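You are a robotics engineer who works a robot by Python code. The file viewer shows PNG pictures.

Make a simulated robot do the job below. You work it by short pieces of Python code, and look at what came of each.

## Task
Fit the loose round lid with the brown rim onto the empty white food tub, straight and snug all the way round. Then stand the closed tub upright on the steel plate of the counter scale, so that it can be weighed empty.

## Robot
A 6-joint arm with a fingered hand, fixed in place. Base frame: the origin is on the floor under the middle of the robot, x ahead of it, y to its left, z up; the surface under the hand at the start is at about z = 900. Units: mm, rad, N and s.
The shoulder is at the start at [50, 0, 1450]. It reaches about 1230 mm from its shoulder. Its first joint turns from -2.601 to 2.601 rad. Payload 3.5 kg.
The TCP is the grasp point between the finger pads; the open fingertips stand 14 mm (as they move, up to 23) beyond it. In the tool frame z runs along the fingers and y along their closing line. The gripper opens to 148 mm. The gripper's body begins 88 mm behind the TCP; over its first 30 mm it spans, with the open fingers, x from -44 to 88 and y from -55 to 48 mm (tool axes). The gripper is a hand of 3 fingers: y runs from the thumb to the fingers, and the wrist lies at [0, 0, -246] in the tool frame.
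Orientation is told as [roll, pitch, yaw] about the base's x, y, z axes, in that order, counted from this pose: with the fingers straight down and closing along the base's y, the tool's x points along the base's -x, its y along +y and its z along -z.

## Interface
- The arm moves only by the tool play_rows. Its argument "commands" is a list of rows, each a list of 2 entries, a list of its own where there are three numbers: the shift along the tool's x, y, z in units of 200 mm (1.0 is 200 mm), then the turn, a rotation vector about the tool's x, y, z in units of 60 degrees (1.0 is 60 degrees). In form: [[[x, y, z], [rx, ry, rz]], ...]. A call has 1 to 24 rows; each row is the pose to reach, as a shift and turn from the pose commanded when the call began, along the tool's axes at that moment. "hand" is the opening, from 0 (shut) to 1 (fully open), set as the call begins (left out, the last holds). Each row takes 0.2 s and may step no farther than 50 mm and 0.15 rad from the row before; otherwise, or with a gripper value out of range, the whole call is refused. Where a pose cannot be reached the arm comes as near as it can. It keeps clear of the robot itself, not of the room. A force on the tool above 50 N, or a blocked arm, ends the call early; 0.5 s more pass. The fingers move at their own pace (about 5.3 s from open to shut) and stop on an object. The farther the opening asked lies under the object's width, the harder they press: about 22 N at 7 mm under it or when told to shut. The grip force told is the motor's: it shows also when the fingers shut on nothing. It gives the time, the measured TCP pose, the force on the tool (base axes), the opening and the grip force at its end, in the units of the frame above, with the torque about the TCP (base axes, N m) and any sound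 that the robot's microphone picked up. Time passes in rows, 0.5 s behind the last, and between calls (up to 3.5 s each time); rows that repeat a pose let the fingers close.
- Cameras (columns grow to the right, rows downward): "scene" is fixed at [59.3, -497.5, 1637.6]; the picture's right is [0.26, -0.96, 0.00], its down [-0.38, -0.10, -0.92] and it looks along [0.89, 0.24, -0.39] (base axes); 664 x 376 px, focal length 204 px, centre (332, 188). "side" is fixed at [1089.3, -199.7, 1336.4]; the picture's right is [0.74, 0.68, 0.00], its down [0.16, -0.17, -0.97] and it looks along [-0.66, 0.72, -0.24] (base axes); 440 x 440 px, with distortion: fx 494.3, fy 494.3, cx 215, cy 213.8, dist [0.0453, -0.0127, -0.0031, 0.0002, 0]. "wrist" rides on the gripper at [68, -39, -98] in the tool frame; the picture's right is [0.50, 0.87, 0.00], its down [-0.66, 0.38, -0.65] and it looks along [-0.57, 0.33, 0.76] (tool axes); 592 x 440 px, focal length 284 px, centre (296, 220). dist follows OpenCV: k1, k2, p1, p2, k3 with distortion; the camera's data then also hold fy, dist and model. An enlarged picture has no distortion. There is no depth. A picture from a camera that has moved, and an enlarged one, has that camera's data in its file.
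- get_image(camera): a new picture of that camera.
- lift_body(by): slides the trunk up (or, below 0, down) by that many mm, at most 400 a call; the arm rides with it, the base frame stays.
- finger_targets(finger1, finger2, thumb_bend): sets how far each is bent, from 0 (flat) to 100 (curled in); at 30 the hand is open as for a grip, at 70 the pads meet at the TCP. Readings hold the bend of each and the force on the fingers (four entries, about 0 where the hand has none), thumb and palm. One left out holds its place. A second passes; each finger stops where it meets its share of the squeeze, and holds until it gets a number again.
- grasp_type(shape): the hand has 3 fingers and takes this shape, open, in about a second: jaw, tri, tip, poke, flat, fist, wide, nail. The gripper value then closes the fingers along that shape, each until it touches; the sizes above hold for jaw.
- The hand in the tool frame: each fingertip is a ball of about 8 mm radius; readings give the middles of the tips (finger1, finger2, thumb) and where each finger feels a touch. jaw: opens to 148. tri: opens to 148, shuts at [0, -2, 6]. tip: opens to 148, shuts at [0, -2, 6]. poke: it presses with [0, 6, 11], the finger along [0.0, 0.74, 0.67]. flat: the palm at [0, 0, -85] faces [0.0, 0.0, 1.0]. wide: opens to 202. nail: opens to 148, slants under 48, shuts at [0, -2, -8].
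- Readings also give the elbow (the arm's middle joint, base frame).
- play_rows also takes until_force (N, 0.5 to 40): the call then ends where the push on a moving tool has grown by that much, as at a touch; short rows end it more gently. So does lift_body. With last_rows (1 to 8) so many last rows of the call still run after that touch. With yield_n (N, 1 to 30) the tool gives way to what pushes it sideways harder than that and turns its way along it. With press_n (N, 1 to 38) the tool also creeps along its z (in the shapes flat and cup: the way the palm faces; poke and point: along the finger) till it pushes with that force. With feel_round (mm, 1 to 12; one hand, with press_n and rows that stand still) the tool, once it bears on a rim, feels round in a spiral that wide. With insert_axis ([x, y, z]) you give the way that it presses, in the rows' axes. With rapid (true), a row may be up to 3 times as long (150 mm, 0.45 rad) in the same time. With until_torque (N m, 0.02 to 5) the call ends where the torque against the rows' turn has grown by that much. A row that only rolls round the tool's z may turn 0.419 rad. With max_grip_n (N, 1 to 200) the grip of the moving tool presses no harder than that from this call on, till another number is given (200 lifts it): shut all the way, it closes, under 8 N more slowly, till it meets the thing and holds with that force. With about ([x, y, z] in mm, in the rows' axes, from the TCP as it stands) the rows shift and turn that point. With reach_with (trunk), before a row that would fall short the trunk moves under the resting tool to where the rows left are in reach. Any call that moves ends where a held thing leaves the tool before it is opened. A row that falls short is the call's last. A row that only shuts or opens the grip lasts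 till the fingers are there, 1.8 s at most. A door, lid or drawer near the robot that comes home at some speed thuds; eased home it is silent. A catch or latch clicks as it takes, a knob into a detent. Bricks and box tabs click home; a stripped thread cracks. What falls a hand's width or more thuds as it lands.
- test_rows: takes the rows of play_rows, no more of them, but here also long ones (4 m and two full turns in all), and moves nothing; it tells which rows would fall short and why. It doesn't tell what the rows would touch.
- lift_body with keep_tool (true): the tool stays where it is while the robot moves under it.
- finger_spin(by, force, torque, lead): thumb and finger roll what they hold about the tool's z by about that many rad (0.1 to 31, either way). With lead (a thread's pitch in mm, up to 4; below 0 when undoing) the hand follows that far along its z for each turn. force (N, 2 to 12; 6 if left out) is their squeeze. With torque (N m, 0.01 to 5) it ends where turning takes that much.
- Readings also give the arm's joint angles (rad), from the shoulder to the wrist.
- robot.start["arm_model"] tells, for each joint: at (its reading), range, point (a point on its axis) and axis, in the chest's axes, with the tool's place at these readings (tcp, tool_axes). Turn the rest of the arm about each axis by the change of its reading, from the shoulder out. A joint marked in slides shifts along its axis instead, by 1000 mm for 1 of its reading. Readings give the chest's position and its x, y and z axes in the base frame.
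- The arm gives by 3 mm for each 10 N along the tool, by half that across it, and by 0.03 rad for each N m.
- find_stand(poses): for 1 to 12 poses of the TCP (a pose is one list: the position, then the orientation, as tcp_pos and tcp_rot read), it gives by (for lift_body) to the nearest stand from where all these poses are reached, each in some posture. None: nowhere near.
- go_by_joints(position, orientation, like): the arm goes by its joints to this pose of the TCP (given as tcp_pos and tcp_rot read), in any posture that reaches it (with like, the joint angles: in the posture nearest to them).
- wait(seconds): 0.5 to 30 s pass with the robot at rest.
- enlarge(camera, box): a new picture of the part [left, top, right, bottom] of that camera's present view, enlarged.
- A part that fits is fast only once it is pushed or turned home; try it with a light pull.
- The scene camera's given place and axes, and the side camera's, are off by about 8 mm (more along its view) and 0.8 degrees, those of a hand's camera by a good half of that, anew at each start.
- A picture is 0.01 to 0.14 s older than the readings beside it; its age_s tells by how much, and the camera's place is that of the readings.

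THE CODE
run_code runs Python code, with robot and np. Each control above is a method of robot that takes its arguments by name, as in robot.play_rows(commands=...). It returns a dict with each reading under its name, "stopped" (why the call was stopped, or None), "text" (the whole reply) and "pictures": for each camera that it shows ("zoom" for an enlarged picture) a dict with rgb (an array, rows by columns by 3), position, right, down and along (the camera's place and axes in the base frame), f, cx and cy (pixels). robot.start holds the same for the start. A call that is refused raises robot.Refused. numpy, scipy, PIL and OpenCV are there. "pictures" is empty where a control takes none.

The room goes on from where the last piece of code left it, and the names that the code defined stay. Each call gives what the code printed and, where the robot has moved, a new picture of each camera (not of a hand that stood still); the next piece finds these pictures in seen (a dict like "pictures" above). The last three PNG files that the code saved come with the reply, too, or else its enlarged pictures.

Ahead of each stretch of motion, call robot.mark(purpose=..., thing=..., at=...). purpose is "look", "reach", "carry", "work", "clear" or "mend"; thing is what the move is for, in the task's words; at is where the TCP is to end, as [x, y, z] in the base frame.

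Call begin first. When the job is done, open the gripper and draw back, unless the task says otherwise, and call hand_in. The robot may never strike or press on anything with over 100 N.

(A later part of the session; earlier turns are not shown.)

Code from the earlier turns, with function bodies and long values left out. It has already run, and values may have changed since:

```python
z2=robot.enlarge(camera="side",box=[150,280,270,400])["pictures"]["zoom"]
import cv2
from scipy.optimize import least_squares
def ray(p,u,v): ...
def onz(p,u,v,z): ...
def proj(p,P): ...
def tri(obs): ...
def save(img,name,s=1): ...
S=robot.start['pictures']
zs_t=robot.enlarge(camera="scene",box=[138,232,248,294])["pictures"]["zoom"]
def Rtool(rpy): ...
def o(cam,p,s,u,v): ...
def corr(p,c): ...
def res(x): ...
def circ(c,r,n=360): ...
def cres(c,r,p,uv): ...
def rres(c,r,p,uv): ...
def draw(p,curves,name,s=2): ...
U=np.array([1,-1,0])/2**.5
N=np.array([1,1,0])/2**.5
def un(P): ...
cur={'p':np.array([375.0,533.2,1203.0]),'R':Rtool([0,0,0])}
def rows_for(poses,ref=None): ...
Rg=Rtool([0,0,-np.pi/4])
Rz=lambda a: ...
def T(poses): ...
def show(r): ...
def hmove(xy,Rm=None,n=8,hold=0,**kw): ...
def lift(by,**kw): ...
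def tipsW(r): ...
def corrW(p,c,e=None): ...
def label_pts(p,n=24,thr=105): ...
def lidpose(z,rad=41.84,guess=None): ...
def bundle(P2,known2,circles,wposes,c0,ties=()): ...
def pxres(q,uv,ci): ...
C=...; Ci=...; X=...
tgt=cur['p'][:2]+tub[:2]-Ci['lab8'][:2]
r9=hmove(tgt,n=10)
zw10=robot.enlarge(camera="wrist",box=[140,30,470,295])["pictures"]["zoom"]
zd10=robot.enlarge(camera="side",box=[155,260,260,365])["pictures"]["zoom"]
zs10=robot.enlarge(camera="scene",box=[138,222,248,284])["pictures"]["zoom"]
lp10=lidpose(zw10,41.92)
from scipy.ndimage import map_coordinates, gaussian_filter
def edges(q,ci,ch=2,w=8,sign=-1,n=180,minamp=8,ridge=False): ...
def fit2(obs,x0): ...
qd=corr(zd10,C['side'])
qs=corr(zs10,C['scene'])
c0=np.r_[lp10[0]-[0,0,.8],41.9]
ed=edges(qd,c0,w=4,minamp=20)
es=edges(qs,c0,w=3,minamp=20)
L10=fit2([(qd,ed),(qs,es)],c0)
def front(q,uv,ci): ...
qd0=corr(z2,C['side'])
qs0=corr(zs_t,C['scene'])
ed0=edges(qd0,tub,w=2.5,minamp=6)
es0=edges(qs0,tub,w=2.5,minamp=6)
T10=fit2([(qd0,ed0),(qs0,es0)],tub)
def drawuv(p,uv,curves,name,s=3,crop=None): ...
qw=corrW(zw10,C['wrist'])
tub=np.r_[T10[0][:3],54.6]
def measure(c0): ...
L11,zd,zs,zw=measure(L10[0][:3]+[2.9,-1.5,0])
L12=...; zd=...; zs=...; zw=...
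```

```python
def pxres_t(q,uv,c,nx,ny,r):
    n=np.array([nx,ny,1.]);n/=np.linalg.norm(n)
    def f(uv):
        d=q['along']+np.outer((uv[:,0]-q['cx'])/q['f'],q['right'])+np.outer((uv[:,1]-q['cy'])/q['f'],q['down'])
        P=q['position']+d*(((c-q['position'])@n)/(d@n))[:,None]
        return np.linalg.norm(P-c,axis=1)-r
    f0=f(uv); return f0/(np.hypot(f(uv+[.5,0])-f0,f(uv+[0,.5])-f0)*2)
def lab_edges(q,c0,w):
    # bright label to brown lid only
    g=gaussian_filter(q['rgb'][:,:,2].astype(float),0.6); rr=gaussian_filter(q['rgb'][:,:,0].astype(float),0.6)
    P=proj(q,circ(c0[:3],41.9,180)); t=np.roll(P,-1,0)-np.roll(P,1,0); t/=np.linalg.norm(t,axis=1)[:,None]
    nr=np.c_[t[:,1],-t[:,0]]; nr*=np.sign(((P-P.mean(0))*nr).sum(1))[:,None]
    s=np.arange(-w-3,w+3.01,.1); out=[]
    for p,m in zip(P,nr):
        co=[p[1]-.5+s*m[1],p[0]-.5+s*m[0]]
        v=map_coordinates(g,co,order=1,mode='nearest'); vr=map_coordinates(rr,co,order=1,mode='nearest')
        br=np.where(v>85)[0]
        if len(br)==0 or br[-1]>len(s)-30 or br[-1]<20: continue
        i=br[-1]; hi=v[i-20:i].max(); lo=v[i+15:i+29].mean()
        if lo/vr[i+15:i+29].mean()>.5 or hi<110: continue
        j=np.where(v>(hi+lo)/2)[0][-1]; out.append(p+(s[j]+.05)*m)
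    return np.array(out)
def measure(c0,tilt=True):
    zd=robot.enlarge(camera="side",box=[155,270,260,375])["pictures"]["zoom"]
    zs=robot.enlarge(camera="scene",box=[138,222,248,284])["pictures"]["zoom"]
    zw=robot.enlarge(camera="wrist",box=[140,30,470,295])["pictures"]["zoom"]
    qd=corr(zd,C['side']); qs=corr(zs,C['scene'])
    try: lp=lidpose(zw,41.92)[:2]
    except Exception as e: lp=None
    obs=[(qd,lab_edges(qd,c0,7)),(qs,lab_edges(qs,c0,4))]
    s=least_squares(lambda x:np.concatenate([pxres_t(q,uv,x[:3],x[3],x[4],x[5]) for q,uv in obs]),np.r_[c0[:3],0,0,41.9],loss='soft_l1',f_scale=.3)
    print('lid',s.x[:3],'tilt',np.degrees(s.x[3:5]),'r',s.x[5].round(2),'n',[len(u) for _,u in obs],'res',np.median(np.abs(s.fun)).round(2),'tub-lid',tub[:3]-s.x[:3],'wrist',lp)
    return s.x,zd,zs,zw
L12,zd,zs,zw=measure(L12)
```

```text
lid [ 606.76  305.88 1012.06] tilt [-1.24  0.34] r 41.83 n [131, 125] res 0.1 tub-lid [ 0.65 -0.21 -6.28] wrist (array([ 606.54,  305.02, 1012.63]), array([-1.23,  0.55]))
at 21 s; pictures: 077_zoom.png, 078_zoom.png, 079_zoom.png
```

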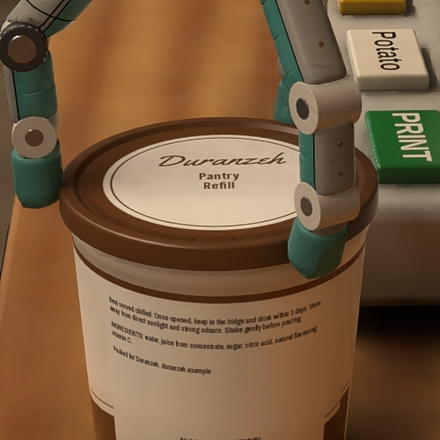

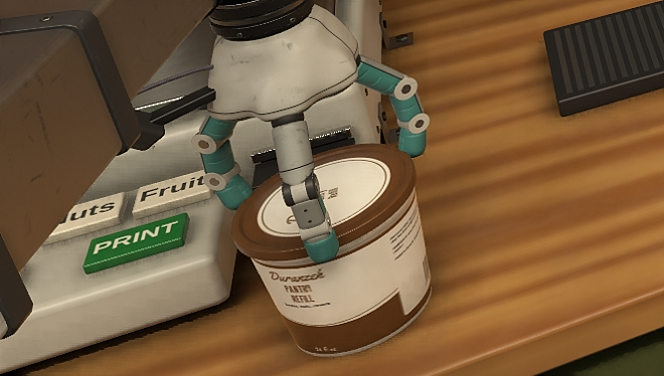

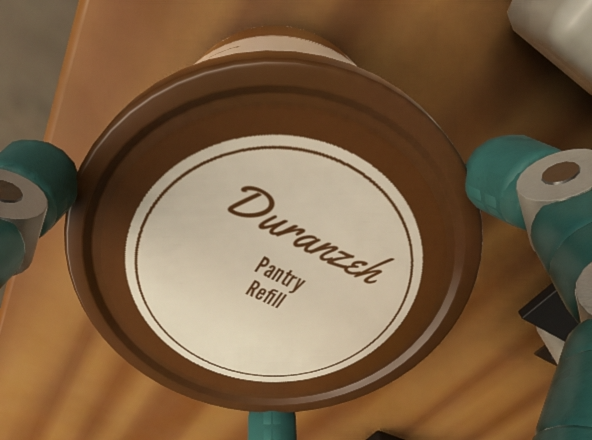

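```python
robot.mark(purpose="work",thing="round lid onto the white food tub",at=[610.5,303,1012])
r13=hmove(cur['p'][:2]+[1.1,-0.35],n=1)
L13,zd,zs,zw=measure(L12)
r14=lift(-8,until_force=6); print(r14['text'])
L14,zd,zs,zw=measure(np.r_[L13[:2],r14['chest position'][2]-253])
save(zd['rgb'],'a.png',2);save(zs['rgb'],'b.png',2);save(zw['rgb'],'c.png',1.5)
```

```text
t 21.8 stop None pos [609.4, 303.4, 1018.6] rot [0.002, -0.002, -0.782] F [0.2, 0.0, 0.0] Tq [0.02, -0.03, -0.01] w 110.4 g 11.5
   bend [40.0, 41.0, 40.0] ff [11.0, 10.5, 0.0, 0.1, 11.4, 0.0] tips [[56.3, 31.5, 5.8], [-54.3, 30.6, 5.8], [0.1, -64.5, 7.2]] chest [-0.6, -0.4, 1265.0]
lid [ 607.37  305.83 1012.24] tilt [-1.08  0.33] r 41.83 n [130, 120] res 0.13 tub-lid [ 0.04 -0.16 -6.45] wrist (array([ 607.89,  305.13, 1013.9 ]), array([-1.25,  0.65]))
t 23.0 stop the force on the tool changed by as much as was asked; the commanded pose is now the measured one pos [608.7, 303.7, 1015.0] rot [0.0, -0.001, -0.782] F [0.4, 1.1, 4.6] Tq [0.05, 0.14, -0.03] w 110.3 g 11.9
   bend [40.0, 41.0, 40.0] ff [11.5, 10.1, 0.1, 0.0, 11.0, 0.0] tips [[56.3, 31.5, 5.8], [-54.3, 30.6, 5.8], [0.1, -64.5, 7.2]] chest [-0.2, -0.3, 1260.8]
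clock: 23.0
tcp_pos: [608.7, 303.7, 1015.0]
tcp_rot: [0.0, -0.001, -0.782]
wrist_force: [0.4, 1.1, 4.6]
ft_torque: [0.05, 0.14, -0.03]
gripper_width: 110.3
grip_force: 11.9
shape: jaw
bend: [40.0, 41.0, 40.0]
finger forces: [11.5, 10.1, 0.1, 0.0, 11.0, 0.0]
fingertips: [[56.3, 31.5, 5.8], [-54.3, 30.6, 5.8], [0.1, -64.5, 7.2]]
touch: [[52.5, 27.7, 5.2], [-49.3, 27.6, 6.3], [0.9, -60.2, 5.8]]
joint angles: [-0.496, 0.0, 0.098, 0.098, 0.0, -1.571, -0.291]
elbow: [523.2, 256.7, 1260.8]
trunk travel left (down, up): [-776.0, 194.0]
chest position: [-0.2, -0.3, 1260.8]
chest axes: [[1.0, 0.0, 0.0003], [0.0, 1.0, 0.0001], [-0.0003, -0.0001, 1.0]]
stopped: the force on the tool changed by as much as was asked; the commanded pose is now the measured one
lid [ 607.37  306.15 1009.05] tilt [-0.15 -0.08] r 41.84 n [130, 131] res 0.11 tub-lid [ 0.03 -0.48 -3.27] wrist (array([ 607.6 ,  305.84, 1009.68]), array([-0.43,  0.19]))
at 23 s; pictures: scene, wrist, side, a.png, b.png, c.png
```

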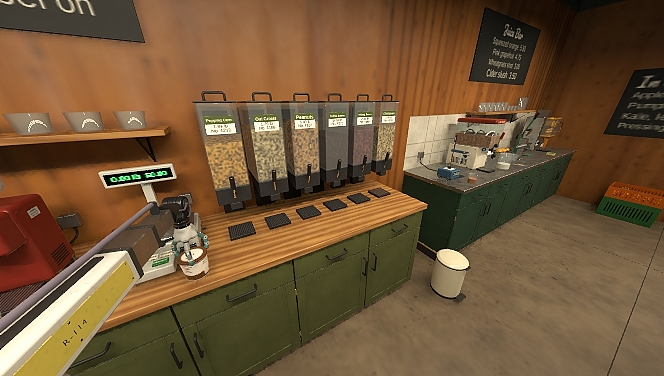

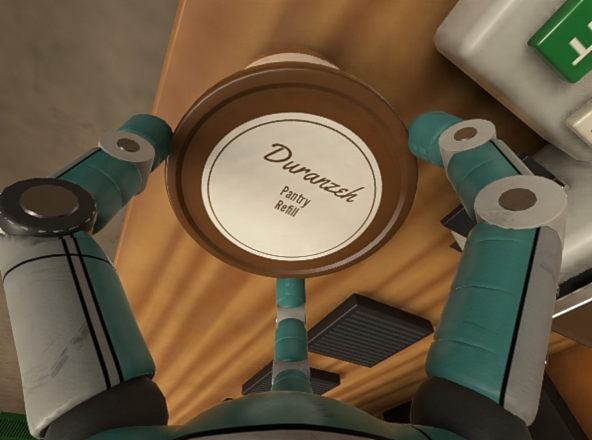

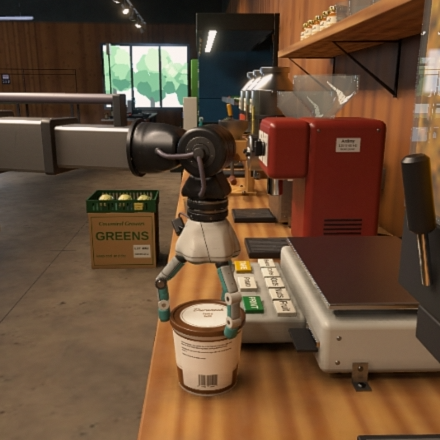

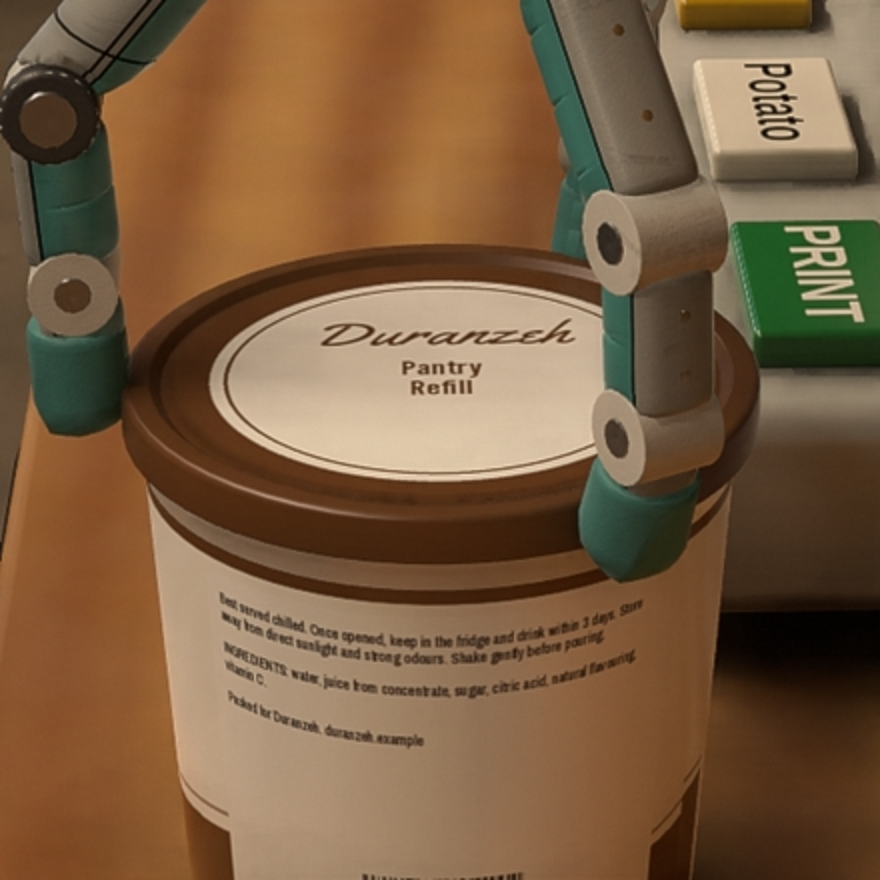

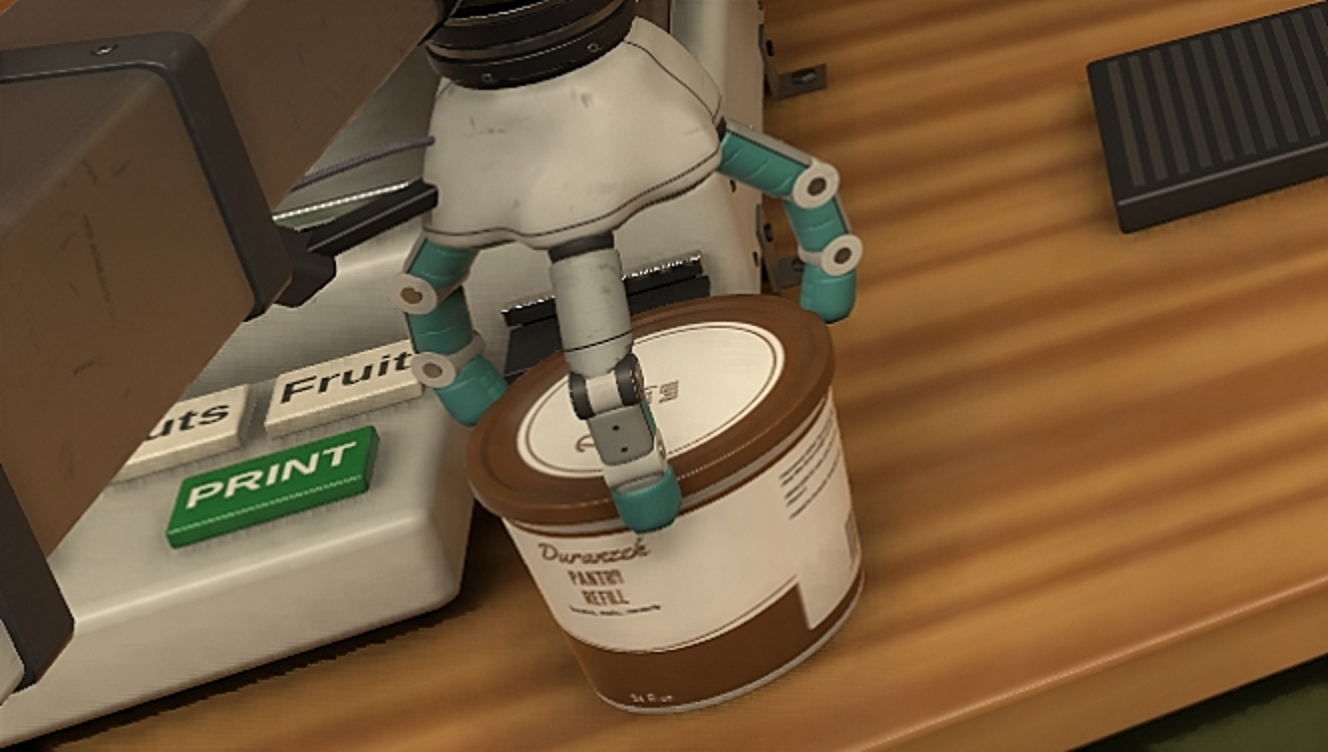

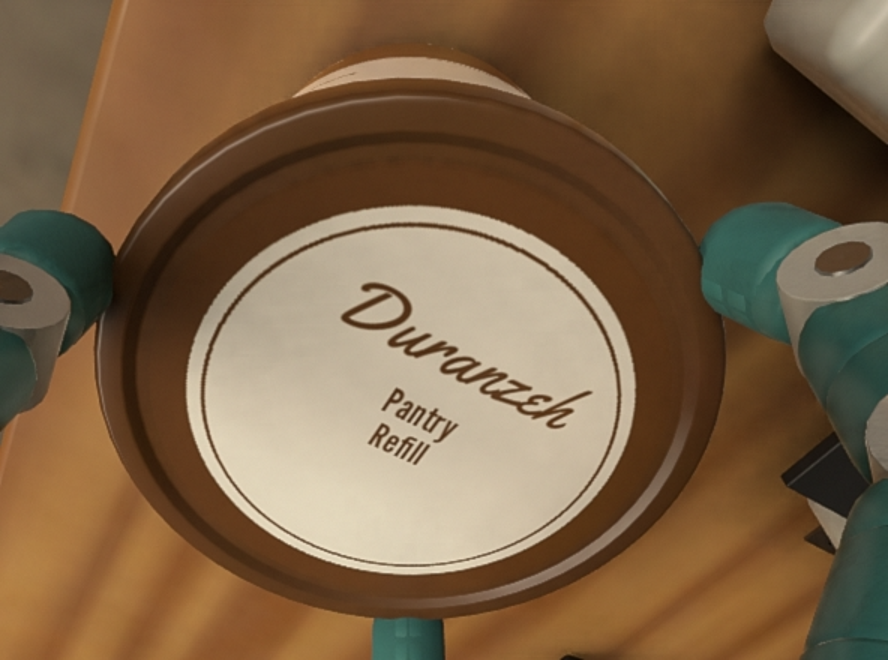

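```python
robot.mark(purpose="work",thing="round lid onto the white food tub",at=[609.3,303.5,1008])
r15=lift(-7,until_force=26); print(r15['text'])
L15,zd,zs,zw=measure(L14[:3]-[0,0,2])
save(zd['rgb'],'a.png',2);save(zs['rgb'],'b.png',2);save(zw['rgb'],'c.png',1.5)
```

```text
t 24.0 stop None pos [610.3, 303.0, 1006.9] rot [0.002, -0.002, -0.782] F [1.8, 0.5, 16.8] Tq [0.0, 0.03, 0.09] w 109.5 g 11.8
   bend [40.0, 41.0, 40.0] ff [11.5, 10.4, 0.1, 0.0, 10.0, 0.1] tips [[56.3, 31.5, 5.8], [-54.3, 30.6, 5.8], [-0.3, -63.9, 6.0]] chest [-1.3, -0.5, 1253.4]
clock: 24.0
tcp_pos: [610.3, 303.0, 1006.9]
tcp_rot: [0.002, -0.002, -0.782]
wrist_force: [1.8, 0.5, 16.8]
ft_torque: [0.0, 0.03, 0.09]
gripper_width: 109.5
grip_force: 11.8
shape: jaw
bend: [40.0, 41.0, 40.0]
finger forces: [11.5, 10.4, 0.1, 0.0, 10.0, 0.1]
fingertips: [[56.3, 31.5, 5.8], [-54.3, 30.6, 5.8], [-0.3, -63.9, 6.0]]
touch: [[52.3, 28.9, 5.1], [-50.7, 27.3, 6.7], [1.4, -59.4, 3.4]]
joint angles: [-0.496, 0.0, 0.098, 0.098, -0.002, -1.569, -0.293]
elbow: [522.5, 258.2, 1255.8]
trunk travel left (down, up): [-769.0, 201.0]
chest position: [-1.3, -0.5, 1253.4]
chest axes: [[1.0, 0.0, 0.0008], [0.0, 1.0, 0.0003], [-0.0008, -0.0003, 1.0]]
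heard: snap
lid [ 607.23  305.84 1007.67] tilt [ 0.08 -0.21] r 41.84 n [128, 128] res 0.11 tub-lid [ 0.18 -0.16 -1.88] wrist (array([ 608.86,  304.44, 1008.16]), array([-0.11, -0.02]))
at 24 s; pictures: scene, wrist, side, a.png, b.png, c.png
```

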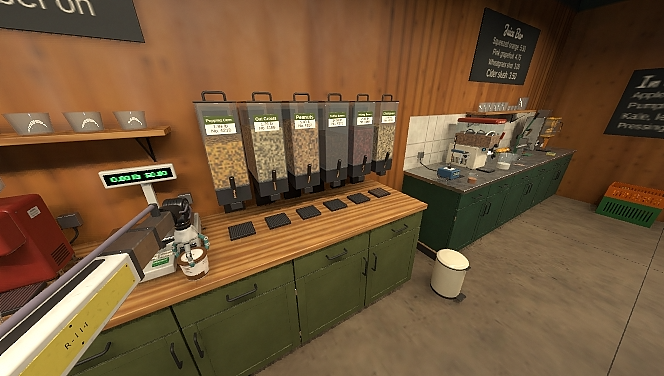

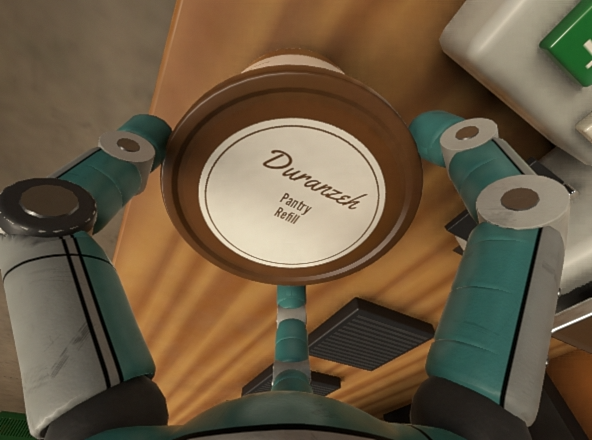

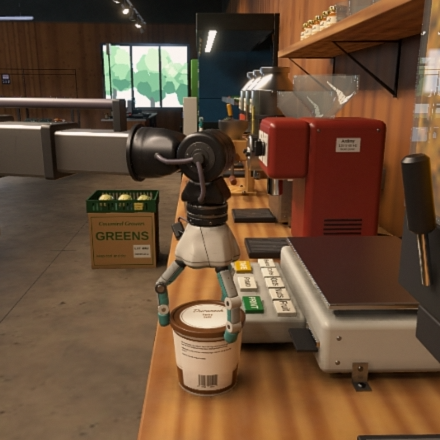

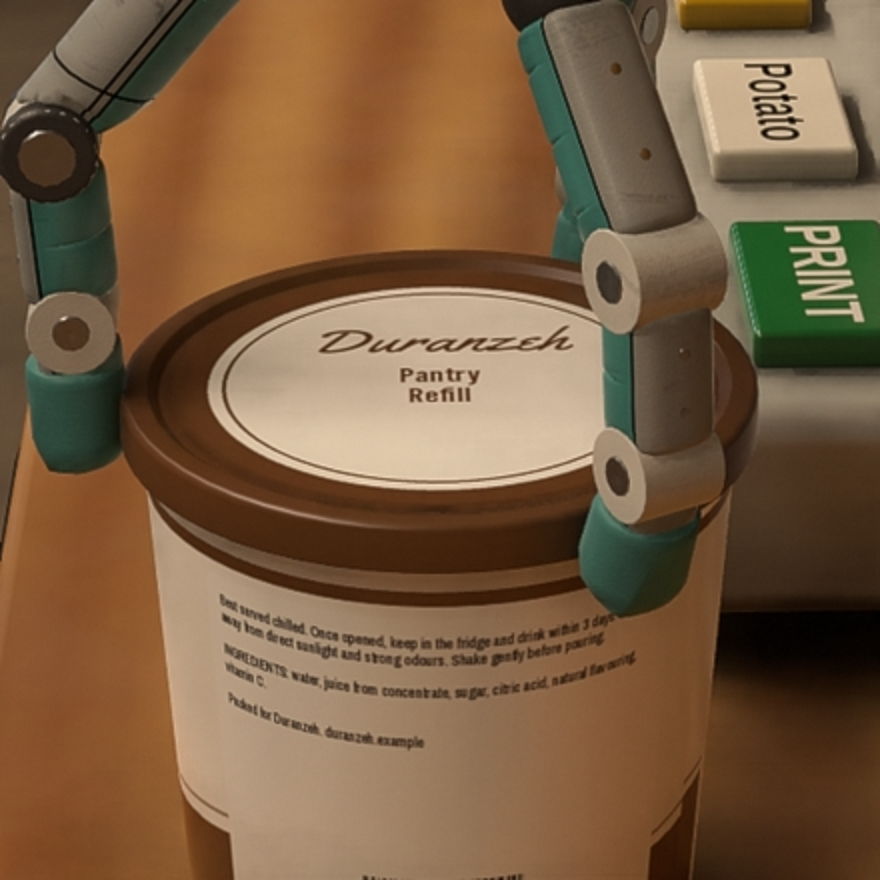

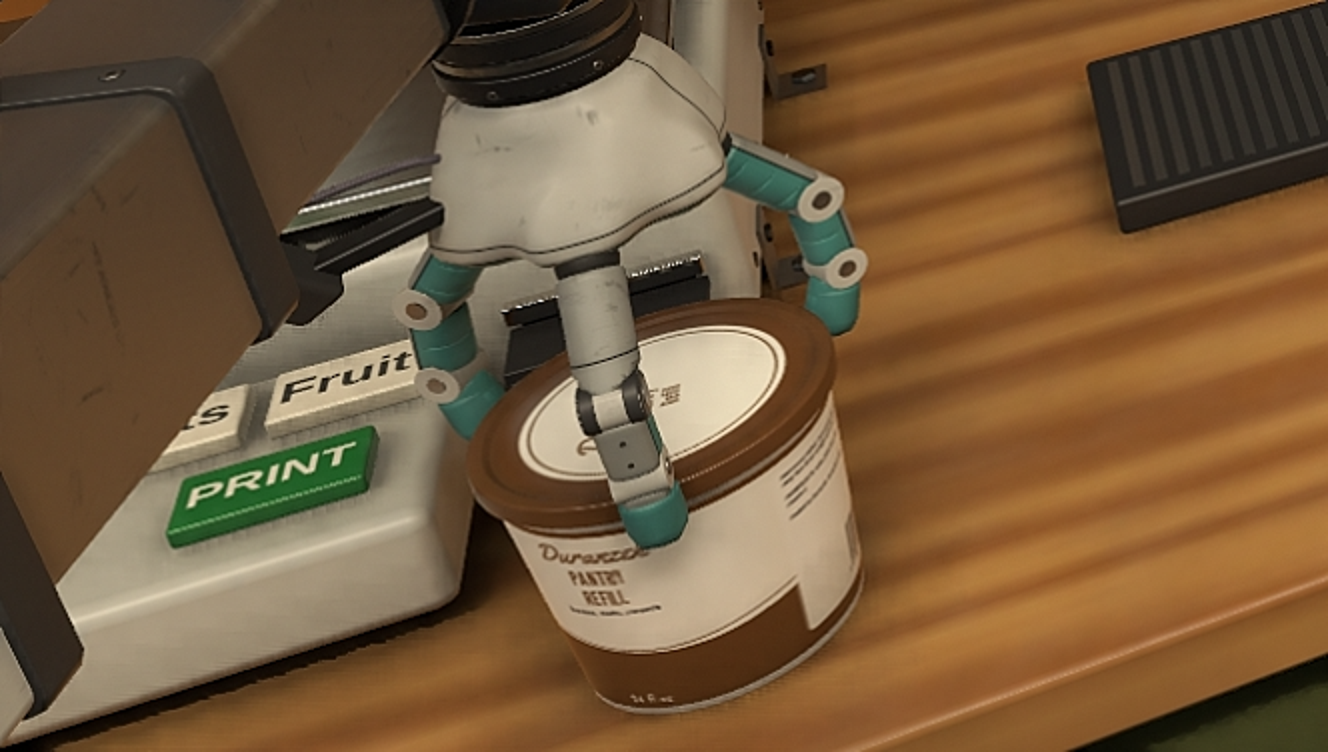

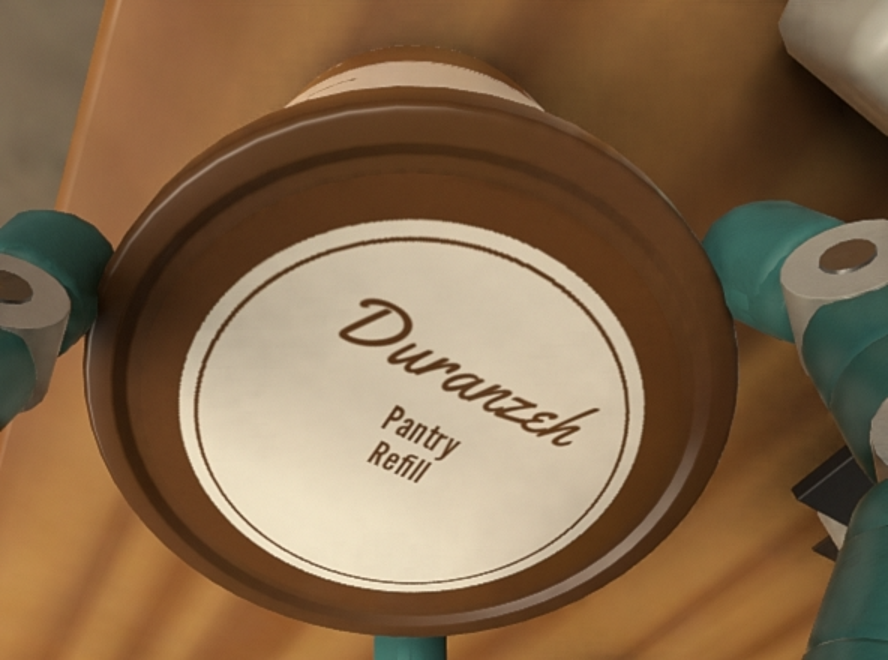

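```python
robot.mark(purpose="work",thing="lid on the white food tub (light pull to check)",at=[609.5,303.3,1021])
r16=lift(13,until_force=None) if False else lift(13)
print(r16['text'])
L16,zd,zs,zw=measure(L15[:3]+[0,0,11])
zdb=robot.enlarge(camera="side",box=[150,280,270,400])["pictures"]["zoom"]
draw(corr(zdb,C['side']),[circ(Ci['base'][:3],Ci['base'][3],90)],'a.png');save(zs['rgb'],'b.png',2);save(zw['rgb'],'c.png',1.5)
```

```text
t 24.9 stop None pos [610.9, 304.0, 1021.0] rot [0.002, -0.004, -0.783] F [-0.2, 0.2, -1.2] Tq [0.0, 0.02, 0.0] w 110.6 g 12.5
   bend [40.0, 41.0, 40.0] ff [11.4, 10.1, 0.1, 0.1, 10.1, 0.0] tips [[56.3, 31.5, 5.8], [-54.3, 30.6, 5.8], [-0.3, -63.9, 6.0]] chest [-0.1, 1.8, 1266.7]
clock: 24.9
tcp_pos: [610.9, 304.0, 1021.0]
tcp_rot: [0.002, -0.004, -0.783]
wrist_force: [-0.2, 0.2, -1.2]
ft_torque: [0.0, 0.02, 0.0]
gripper_width: 110.6
grip_force: 12.5
shape: jaw
bend: [40.0, 41.0, 40.0]
finger forces: [11.4, 10.1, 0.1, 0.1, 10.1, 0.0]
fingertips: [[56.3, 31.5, 5.8], [-54.3, 30.6, 5.8], [-0.3, -63.9, 6.0]]
touch: [[51.6, 28.1, 6.0], [-49.8, 27.4, 6.7], [1.9, -58.7, 4.0]]
joint angles: [-0.497, 0.0, 0.098, 0.098, -0.002, -1.567, -0.291]
elbow: [521.5, 257.0, 1267.6]
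trunk travel left (down, up): [-782.0, 188.0]
chest position: [-0.1, 1.8, 1266.7]
chest axes: [[1.0, 0.0001, 0.0], [-0.0001, 1.0, -0.0001], [0.0, 0.0001, 1.0]]
lid [ 608.25  307.05 1018.1 ] tilt [ 0.36 -0.09] r 41.87 n [132, 131] res 0.1 tub-lid [ -0.84  -1.38 -12.31] wrist (array([ 609.48,  306.36, 1019.33]), array([0.18, 0.14]))
at 25 s; pictures: scene, wrist, side, a.png, b.png, c.png
```

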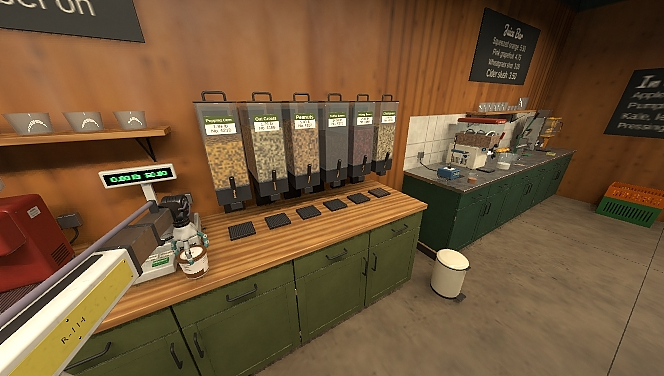

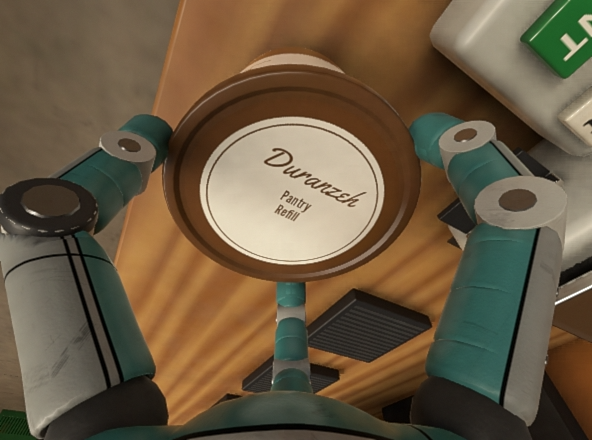

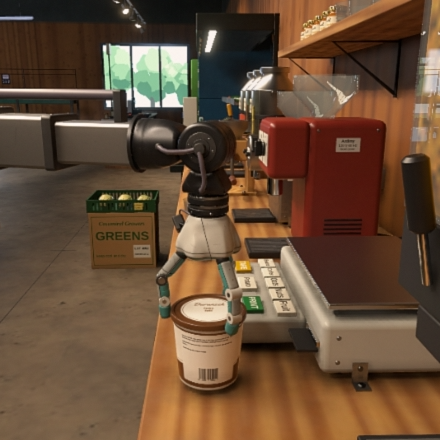

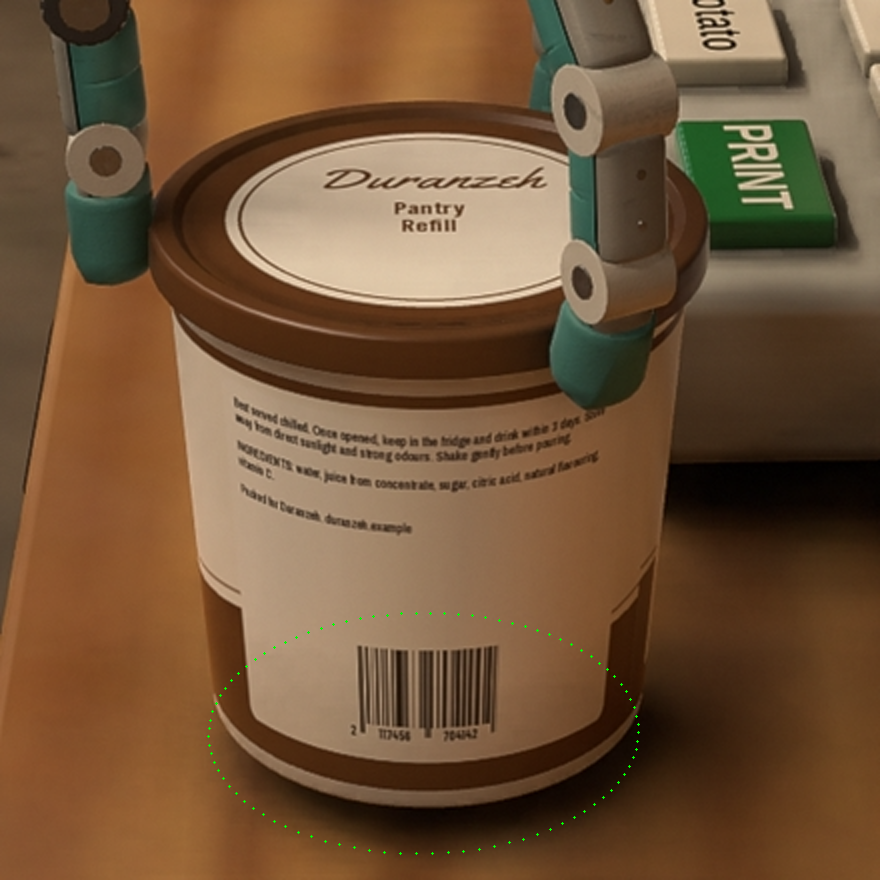

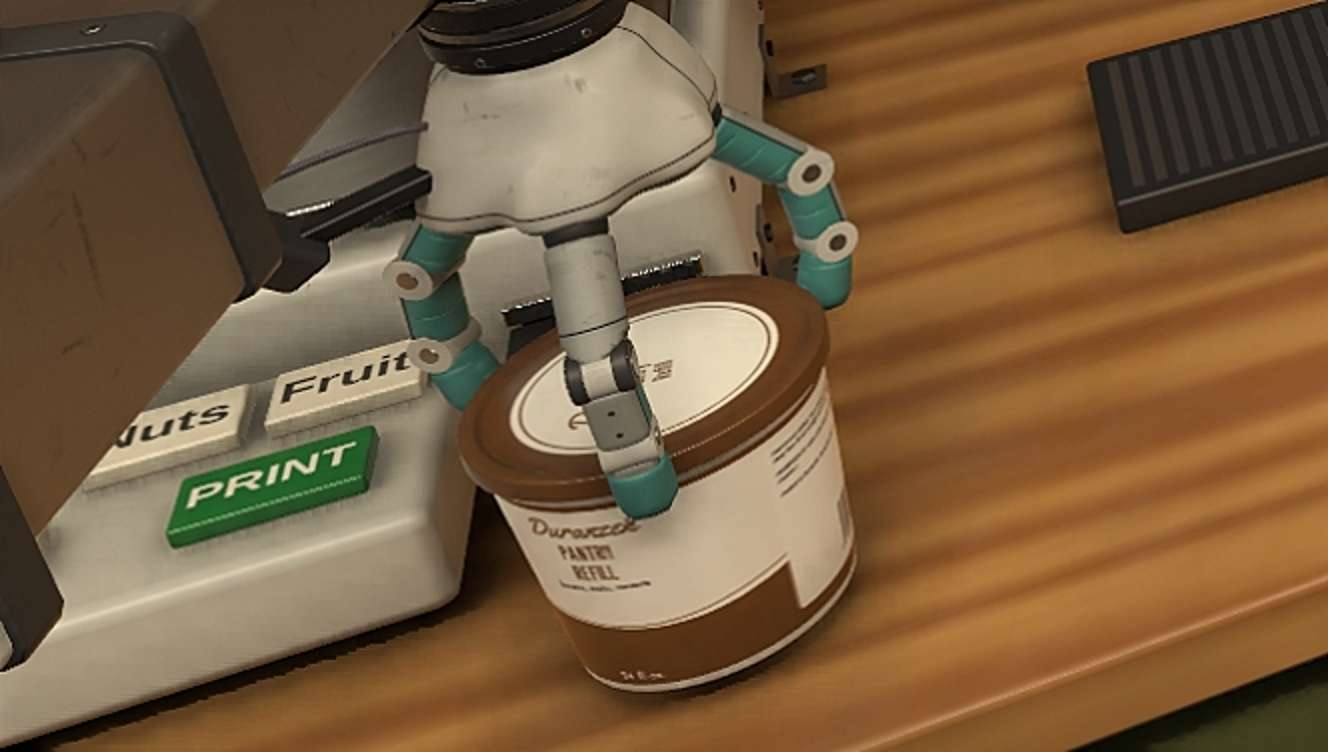

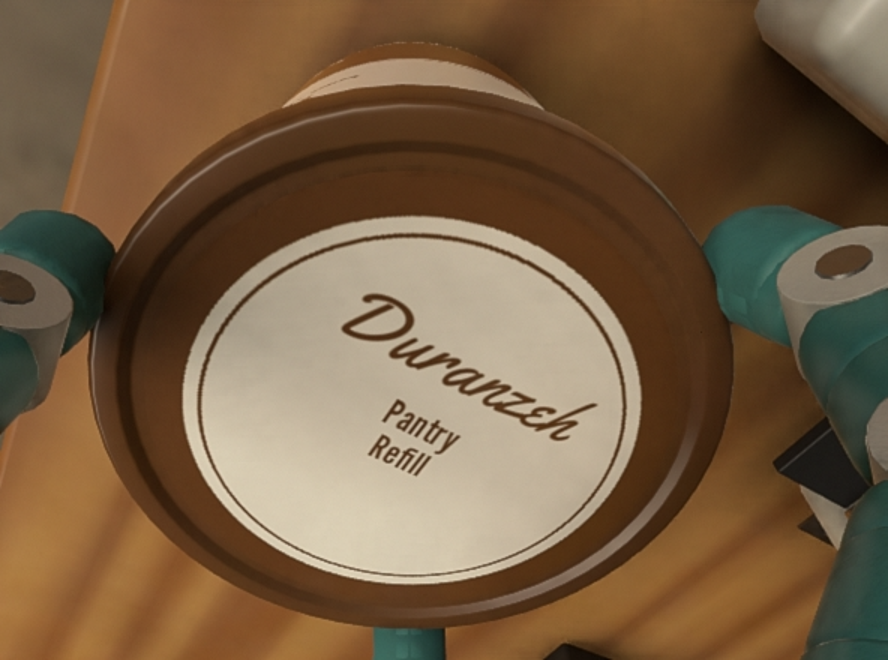

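```python
sc=corr(S['scene'],C['scene']); sdc=corr(S['side'],C['side'])
def onn(p,u,v,n):
    o_,d=ray(p,u,v); return un(o_+d*(n-o_@N)/(d@N))
for n in (900,950,1000,1050): print('shelf',onn(sc,165,135,n),onn(sdc,300,48,n),onn(sdc,380,16,n))
for n in (1050,1090): print('display',onn(sc,106,188,n),onn(sc,176,178,n),onn(sc,99,172,n),'pole',onn(sc,158,218,n),onn(sc,146,184,n))
plate=np.mean([X[k] for k in('pFL','pFR','pBL','pBR')],0); print(plate,un(plate),cur)
print(robot.test_rows(commands=rows_for([([plate[0],plate[1],cur['p'][2]],Rg)]))['text'])
```

```text
shelf [ 212.06  900.   1502.61] [-439.9   900.   1447.99] [ 138.7   900.   1442.08]
shelf [ 204.57  950.   1497.32] [-691.96  950.   1469.38] [  -5.02  950.   1462.36]
shelf [ 197.09 1000.   1492.03] [-944.01 1000.   1490.77] [-148.73 1000.   1482.64]
shelf [ 189.6  1050.   1486.74] [-1196.06  1050.    1512.16] [-292.45 1050.   1502.92]
display [-102.03 1050.   1256.81] [ 178.56 1050.   1255.87] [-100.43 1050.   1338.4 ] pole [  42.94 1050.   1043.38] [  47.32 1050.   1247.2 ]
display [-116.64 1090.   1245.77] [ 172.25 1090.   1244.81] [-114.99 1090.   1329.78] pole [  32.61 1090.   1026.03] [  37.12 1090.   1235.88]
[ 693.35  653.59 1022.71] [  28.11  952.43 1022.71] {'p': array([ 611.34,  302.94, 1021.  ]), 'R': array([[-0.71,  0.71,  0.  ],
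       [ 0.71,  0.71,  0.  ],
       [ 0.  ,  0.  , -1.  ]])}
every row is in reach
fingertips at the last pose, as now bent (base frame): [[673.0, 716.0, 1015.0], [751.0, 638.0, 1015.0], [646.0, 609.0, 1015.0]]
at 25 s; pictures: scene, wrist, side
```

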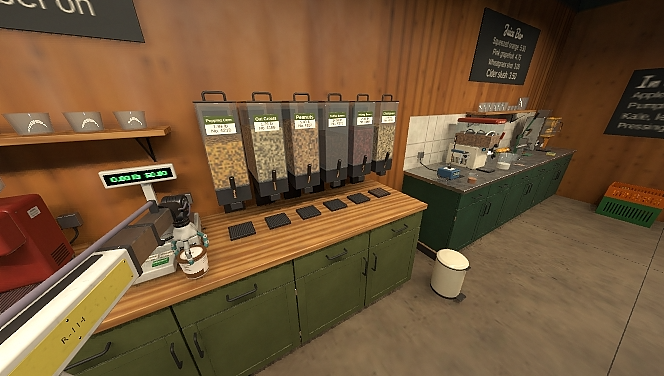

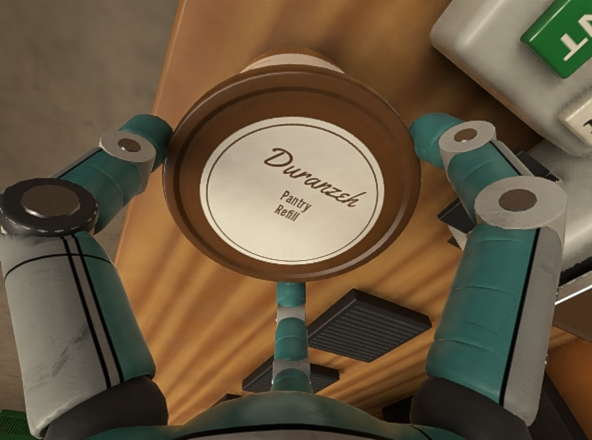

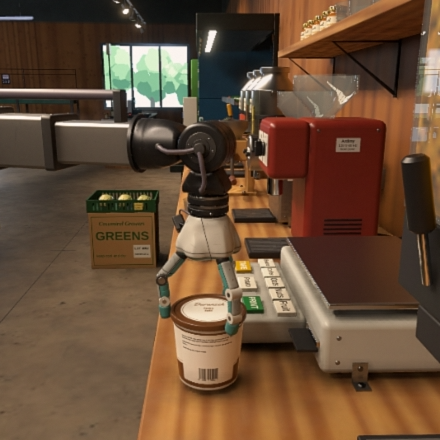

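```python
dest=28*U+942*N
robot.mark(purpose="carry",thing="closed white food tub",at=[dest[0],dest[1],1132])
ok=lambda r:r['stopped'] is None and r['gripper_width']>107 and 'heard' not in r['text']
r17=lift(135)
if ok(r17):
    r18=hmove(dest,n=15)
    if ok(r18):
        r19=lift(-26,until_force=3); print(r19['text'])
zd=robot.enlarge(camera="side",box=[300,160,440,300])["pictures"]["zoom"]
zs=robot.enlarge(camera="scene",box=[60,155,240,257])["pictures"]["zoom"]
save(zd['rgb'],'a.png',2);save(zs['rgb'],'b.png',2)
```

```text
t 27.0 stop None pos [610.5, 304.6, 1155.7] rot [0.002, -0.004, -0.783] F [-0.2, 0.5, 0.0] Tq [0.03, 0.0, -0.01] w 111.3 g 12.2
   bend [40.0, 41.0, 40.0] ff [11.4, 9.4, 0.1, 0.0, 10.5, 0.0] tips [[56.6, 30.0, 5.9], [-54.0, 31.1, 6.3], [-0.3, -63.9, 6.0]] chest [-0.3, 0.6, 1401.8]
t 28.6 stop None pos [634.6, 410.5, 1156.4] rot [0.0, -0.006, -0.783] F [0.6, -0.8, 0.1] Tq [0.01, -0.01, 0.02] w 111.4 g 11.7
   bend [40.0, 41.0, 40.0] ff [11.2, 9.6, 0.0, 0.0, 10.5, 0.1] tips [[56.6, 30.0, 5.9], [-53.8, 30.0, 5.5], [0.0, -65.1, 5.8]] chest [-0.4, 0.5, 1401.7]
t 30.8 stop None pos [632.7, 408.8, 1130.3] rot [0.002, -0.004, -0.783] F [-0.3, 1.1, -0.9] Tq [-0.01, -0.02, 0.0] w 111.4 g 12.2
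   bend [40.0, 41.0, 40.0] ff [11.2, 9.5, 0.0, 0.0, 10.5, 0.0] tips [[56.6, 30.0, 5.9], [-53.8, 30.0, 5.5], [0.0, -65.1, 5.8]] chest [0.9, 0.2, 1376.8]
clock: 30.8
tcp_pos: [632.7, 408.8, 1130.3]
tcp_rot: [0.002, -0.004, -0.783]
wrist_force: [-0.3, 1.1, -0.9]
ft_torque: [-0.01, -0.02, 0.0]
gripper_width: 111.4
grip_force: 12.2
shape: jaw
bend: [40.0, 41.0, 40.0]
finger forces: [11.2, 9.5, 0.0, 0.0, 10.5, 0.0]
fingertips: [[56.6, 30.0, 5.9], [-53.8, 30.0, 5.5], [0.0, -65.1, 5.8]]
touch: [[52.4, 26.4, 6.0], [-49.0, 26.1, 5.4], [1.2, -59.3, 4.1]]
joint angles: [-0.613, 0.0, 0.136, 0.136, -0.003, -1.567, -0.176]
elbow: [550.7, 353.4, 1376.1]
trunk travel left (down, up): [-891.0, 79.0]
chest position: [0.9, 0.2, 1376.8]
chest axes: [[1.0, 0.0, 0.0], [0.0, 1.0, -0.0001], [0.0, 0.0001, 1.0]]
at 31 s; pictures: scene, wrist, side, a.png, b.png
```

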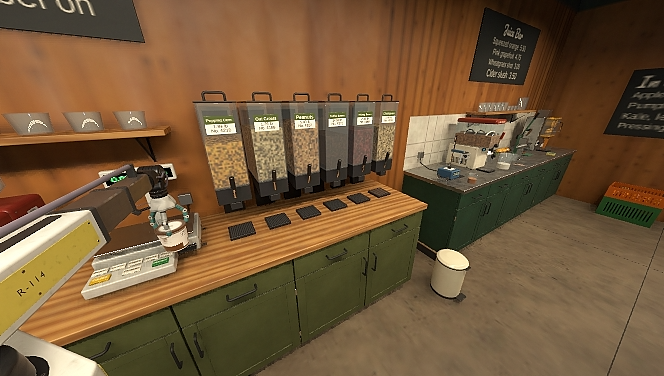

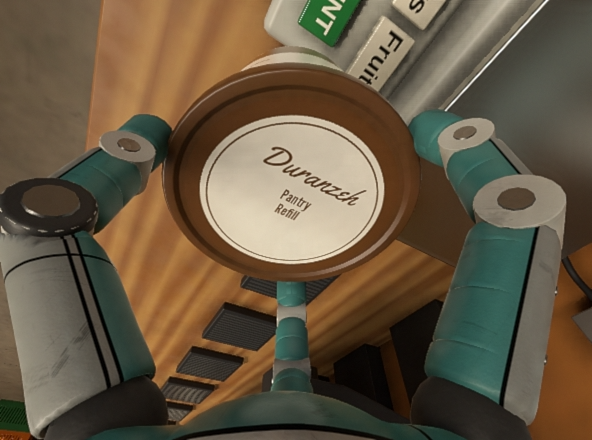

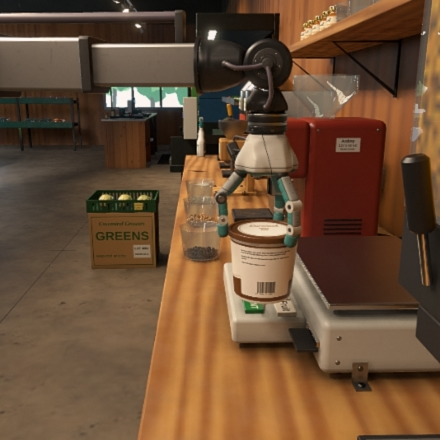

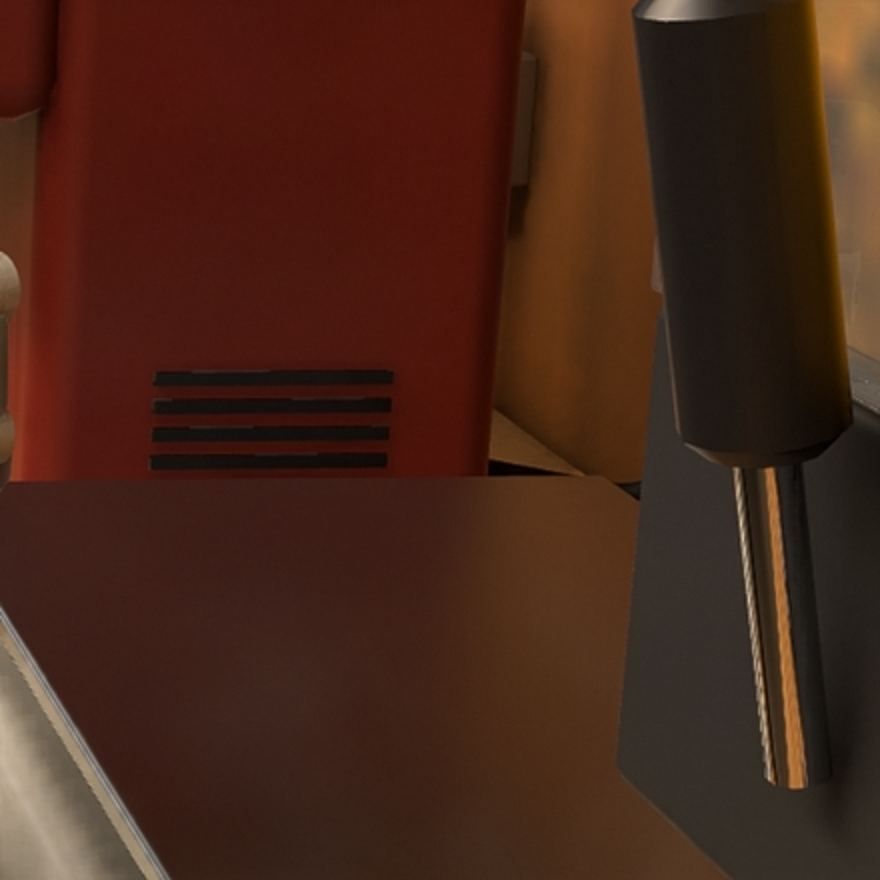

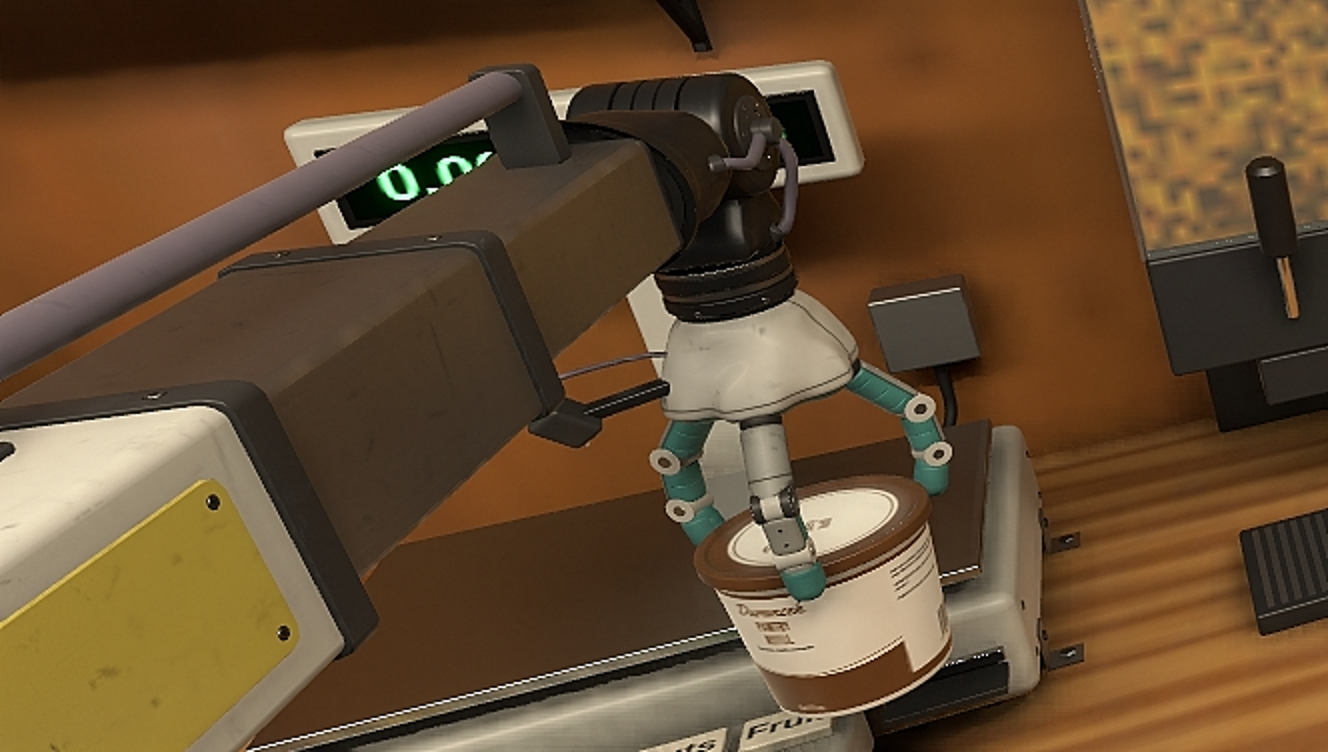

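```python
print(r18['text']); print(r17['text'])
cur['p']=np.array([633.6,409.6,1130.5])
n=12
print(robot.test_rows(commands=rows_for([(cur['p']+(np.r_[dest[:2],cur['p'][2]]-cur['p'])*(1-np.cos(np.pi*i/n))/2,Rg) for i in range(1,n+1)]))['text'])
```

```text
clock: 28.6
tcp_pos: [634.6, 410.5, 1156.4]
tcp_rot: [0.0, -0.006, -0.783]
wrist_force: [0.6, -0.8, 0.1]
ft_torque: [0.01, -0.01, 0.02]
gripper_width: 111.4
grip_force: 11.7
shape: jaw
bend: [40.0, 41.0, 40.0]
finger forces: [11.2, 9.6, 0.0, 0.0, 10.5, 0.1]
fingertips: [[56.6, 30.0, 5.9], [-53.8, 30.0, 5.5], [0.0, -65.1, 5.8]]
touch: [[51.5, 27.0, 5.8], [-48.7, 27.3, 5.8], [1.6, -58.9, 4.0]]
joint angles: [-0.614, 0.0, 0.136, 0.136, -0.005, -1.569, -0.175]
elbow: [552.4, 353.6, 1402.7]
out of reach, approached as far as the arm can: row 6 (row 6: the arm can't take that pose from this posture; short by 11.0 mm and 0.0 rad)
joints allow a turn about the tool's z of: [3.142, -2.793]
trunk travel left (down, up): [-917.0, 53.0]
chest position: [-0.4, 0.5, 1401.7]
chest axes: [[1.0, 0.0, 0.0], [0.0, 1.0, -0.0001], [0.0, 0.0001, 1.0]]
clock: 27.0
tcp_pos: [610.5, 304.6, 1155.7]
tcp_rot: [0.002, -0.004, -0.783]
wrist_force: [-0.2, 0.5, 0.0]
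ft_torque: [0.03, 0.0, -0.01]
gripper_width: 111.3
grip_force: 12.2
shape: jaw
bend: [40.0, 41.0, 40.0]
finger forces: [11.4, 9.4, 0.1, 0.0, 10.5, 0.0]
fingertips: [[56.6, 30.0, 5.9], [-54.0, 31.1, 6.3], [-0.3, -63.9, 6.0]]
touch: [[52.2, 27.8, 6.4], [-48.8, 28.5, 5.3], [1.4, -58.8, 4.0]]
joint angles: [-0.497, 0.0, 0.098, 0.098, -0.003, -1.567, -0.291]
elbow: [524.2, 256.4, 1401.1]
trunk travel left (down, up): [-917.0, 53.0]
chest position: [-0.3, 0.6, 1401.8]
chest axes: [[1.0, 0.0, -0.0001], [0.0, 1.0, -0.0002], [0.0001, 0.0002, 1.0]]
every row is in reach
fingertips at the last pose, as now bent (base frame): [[666.0, 708.0, 1124.0], [745.0, 630.0, 1124.0], [639.0, 600.0, 1124.0]]
at 31 s; pictures: scene, wrist, side
```

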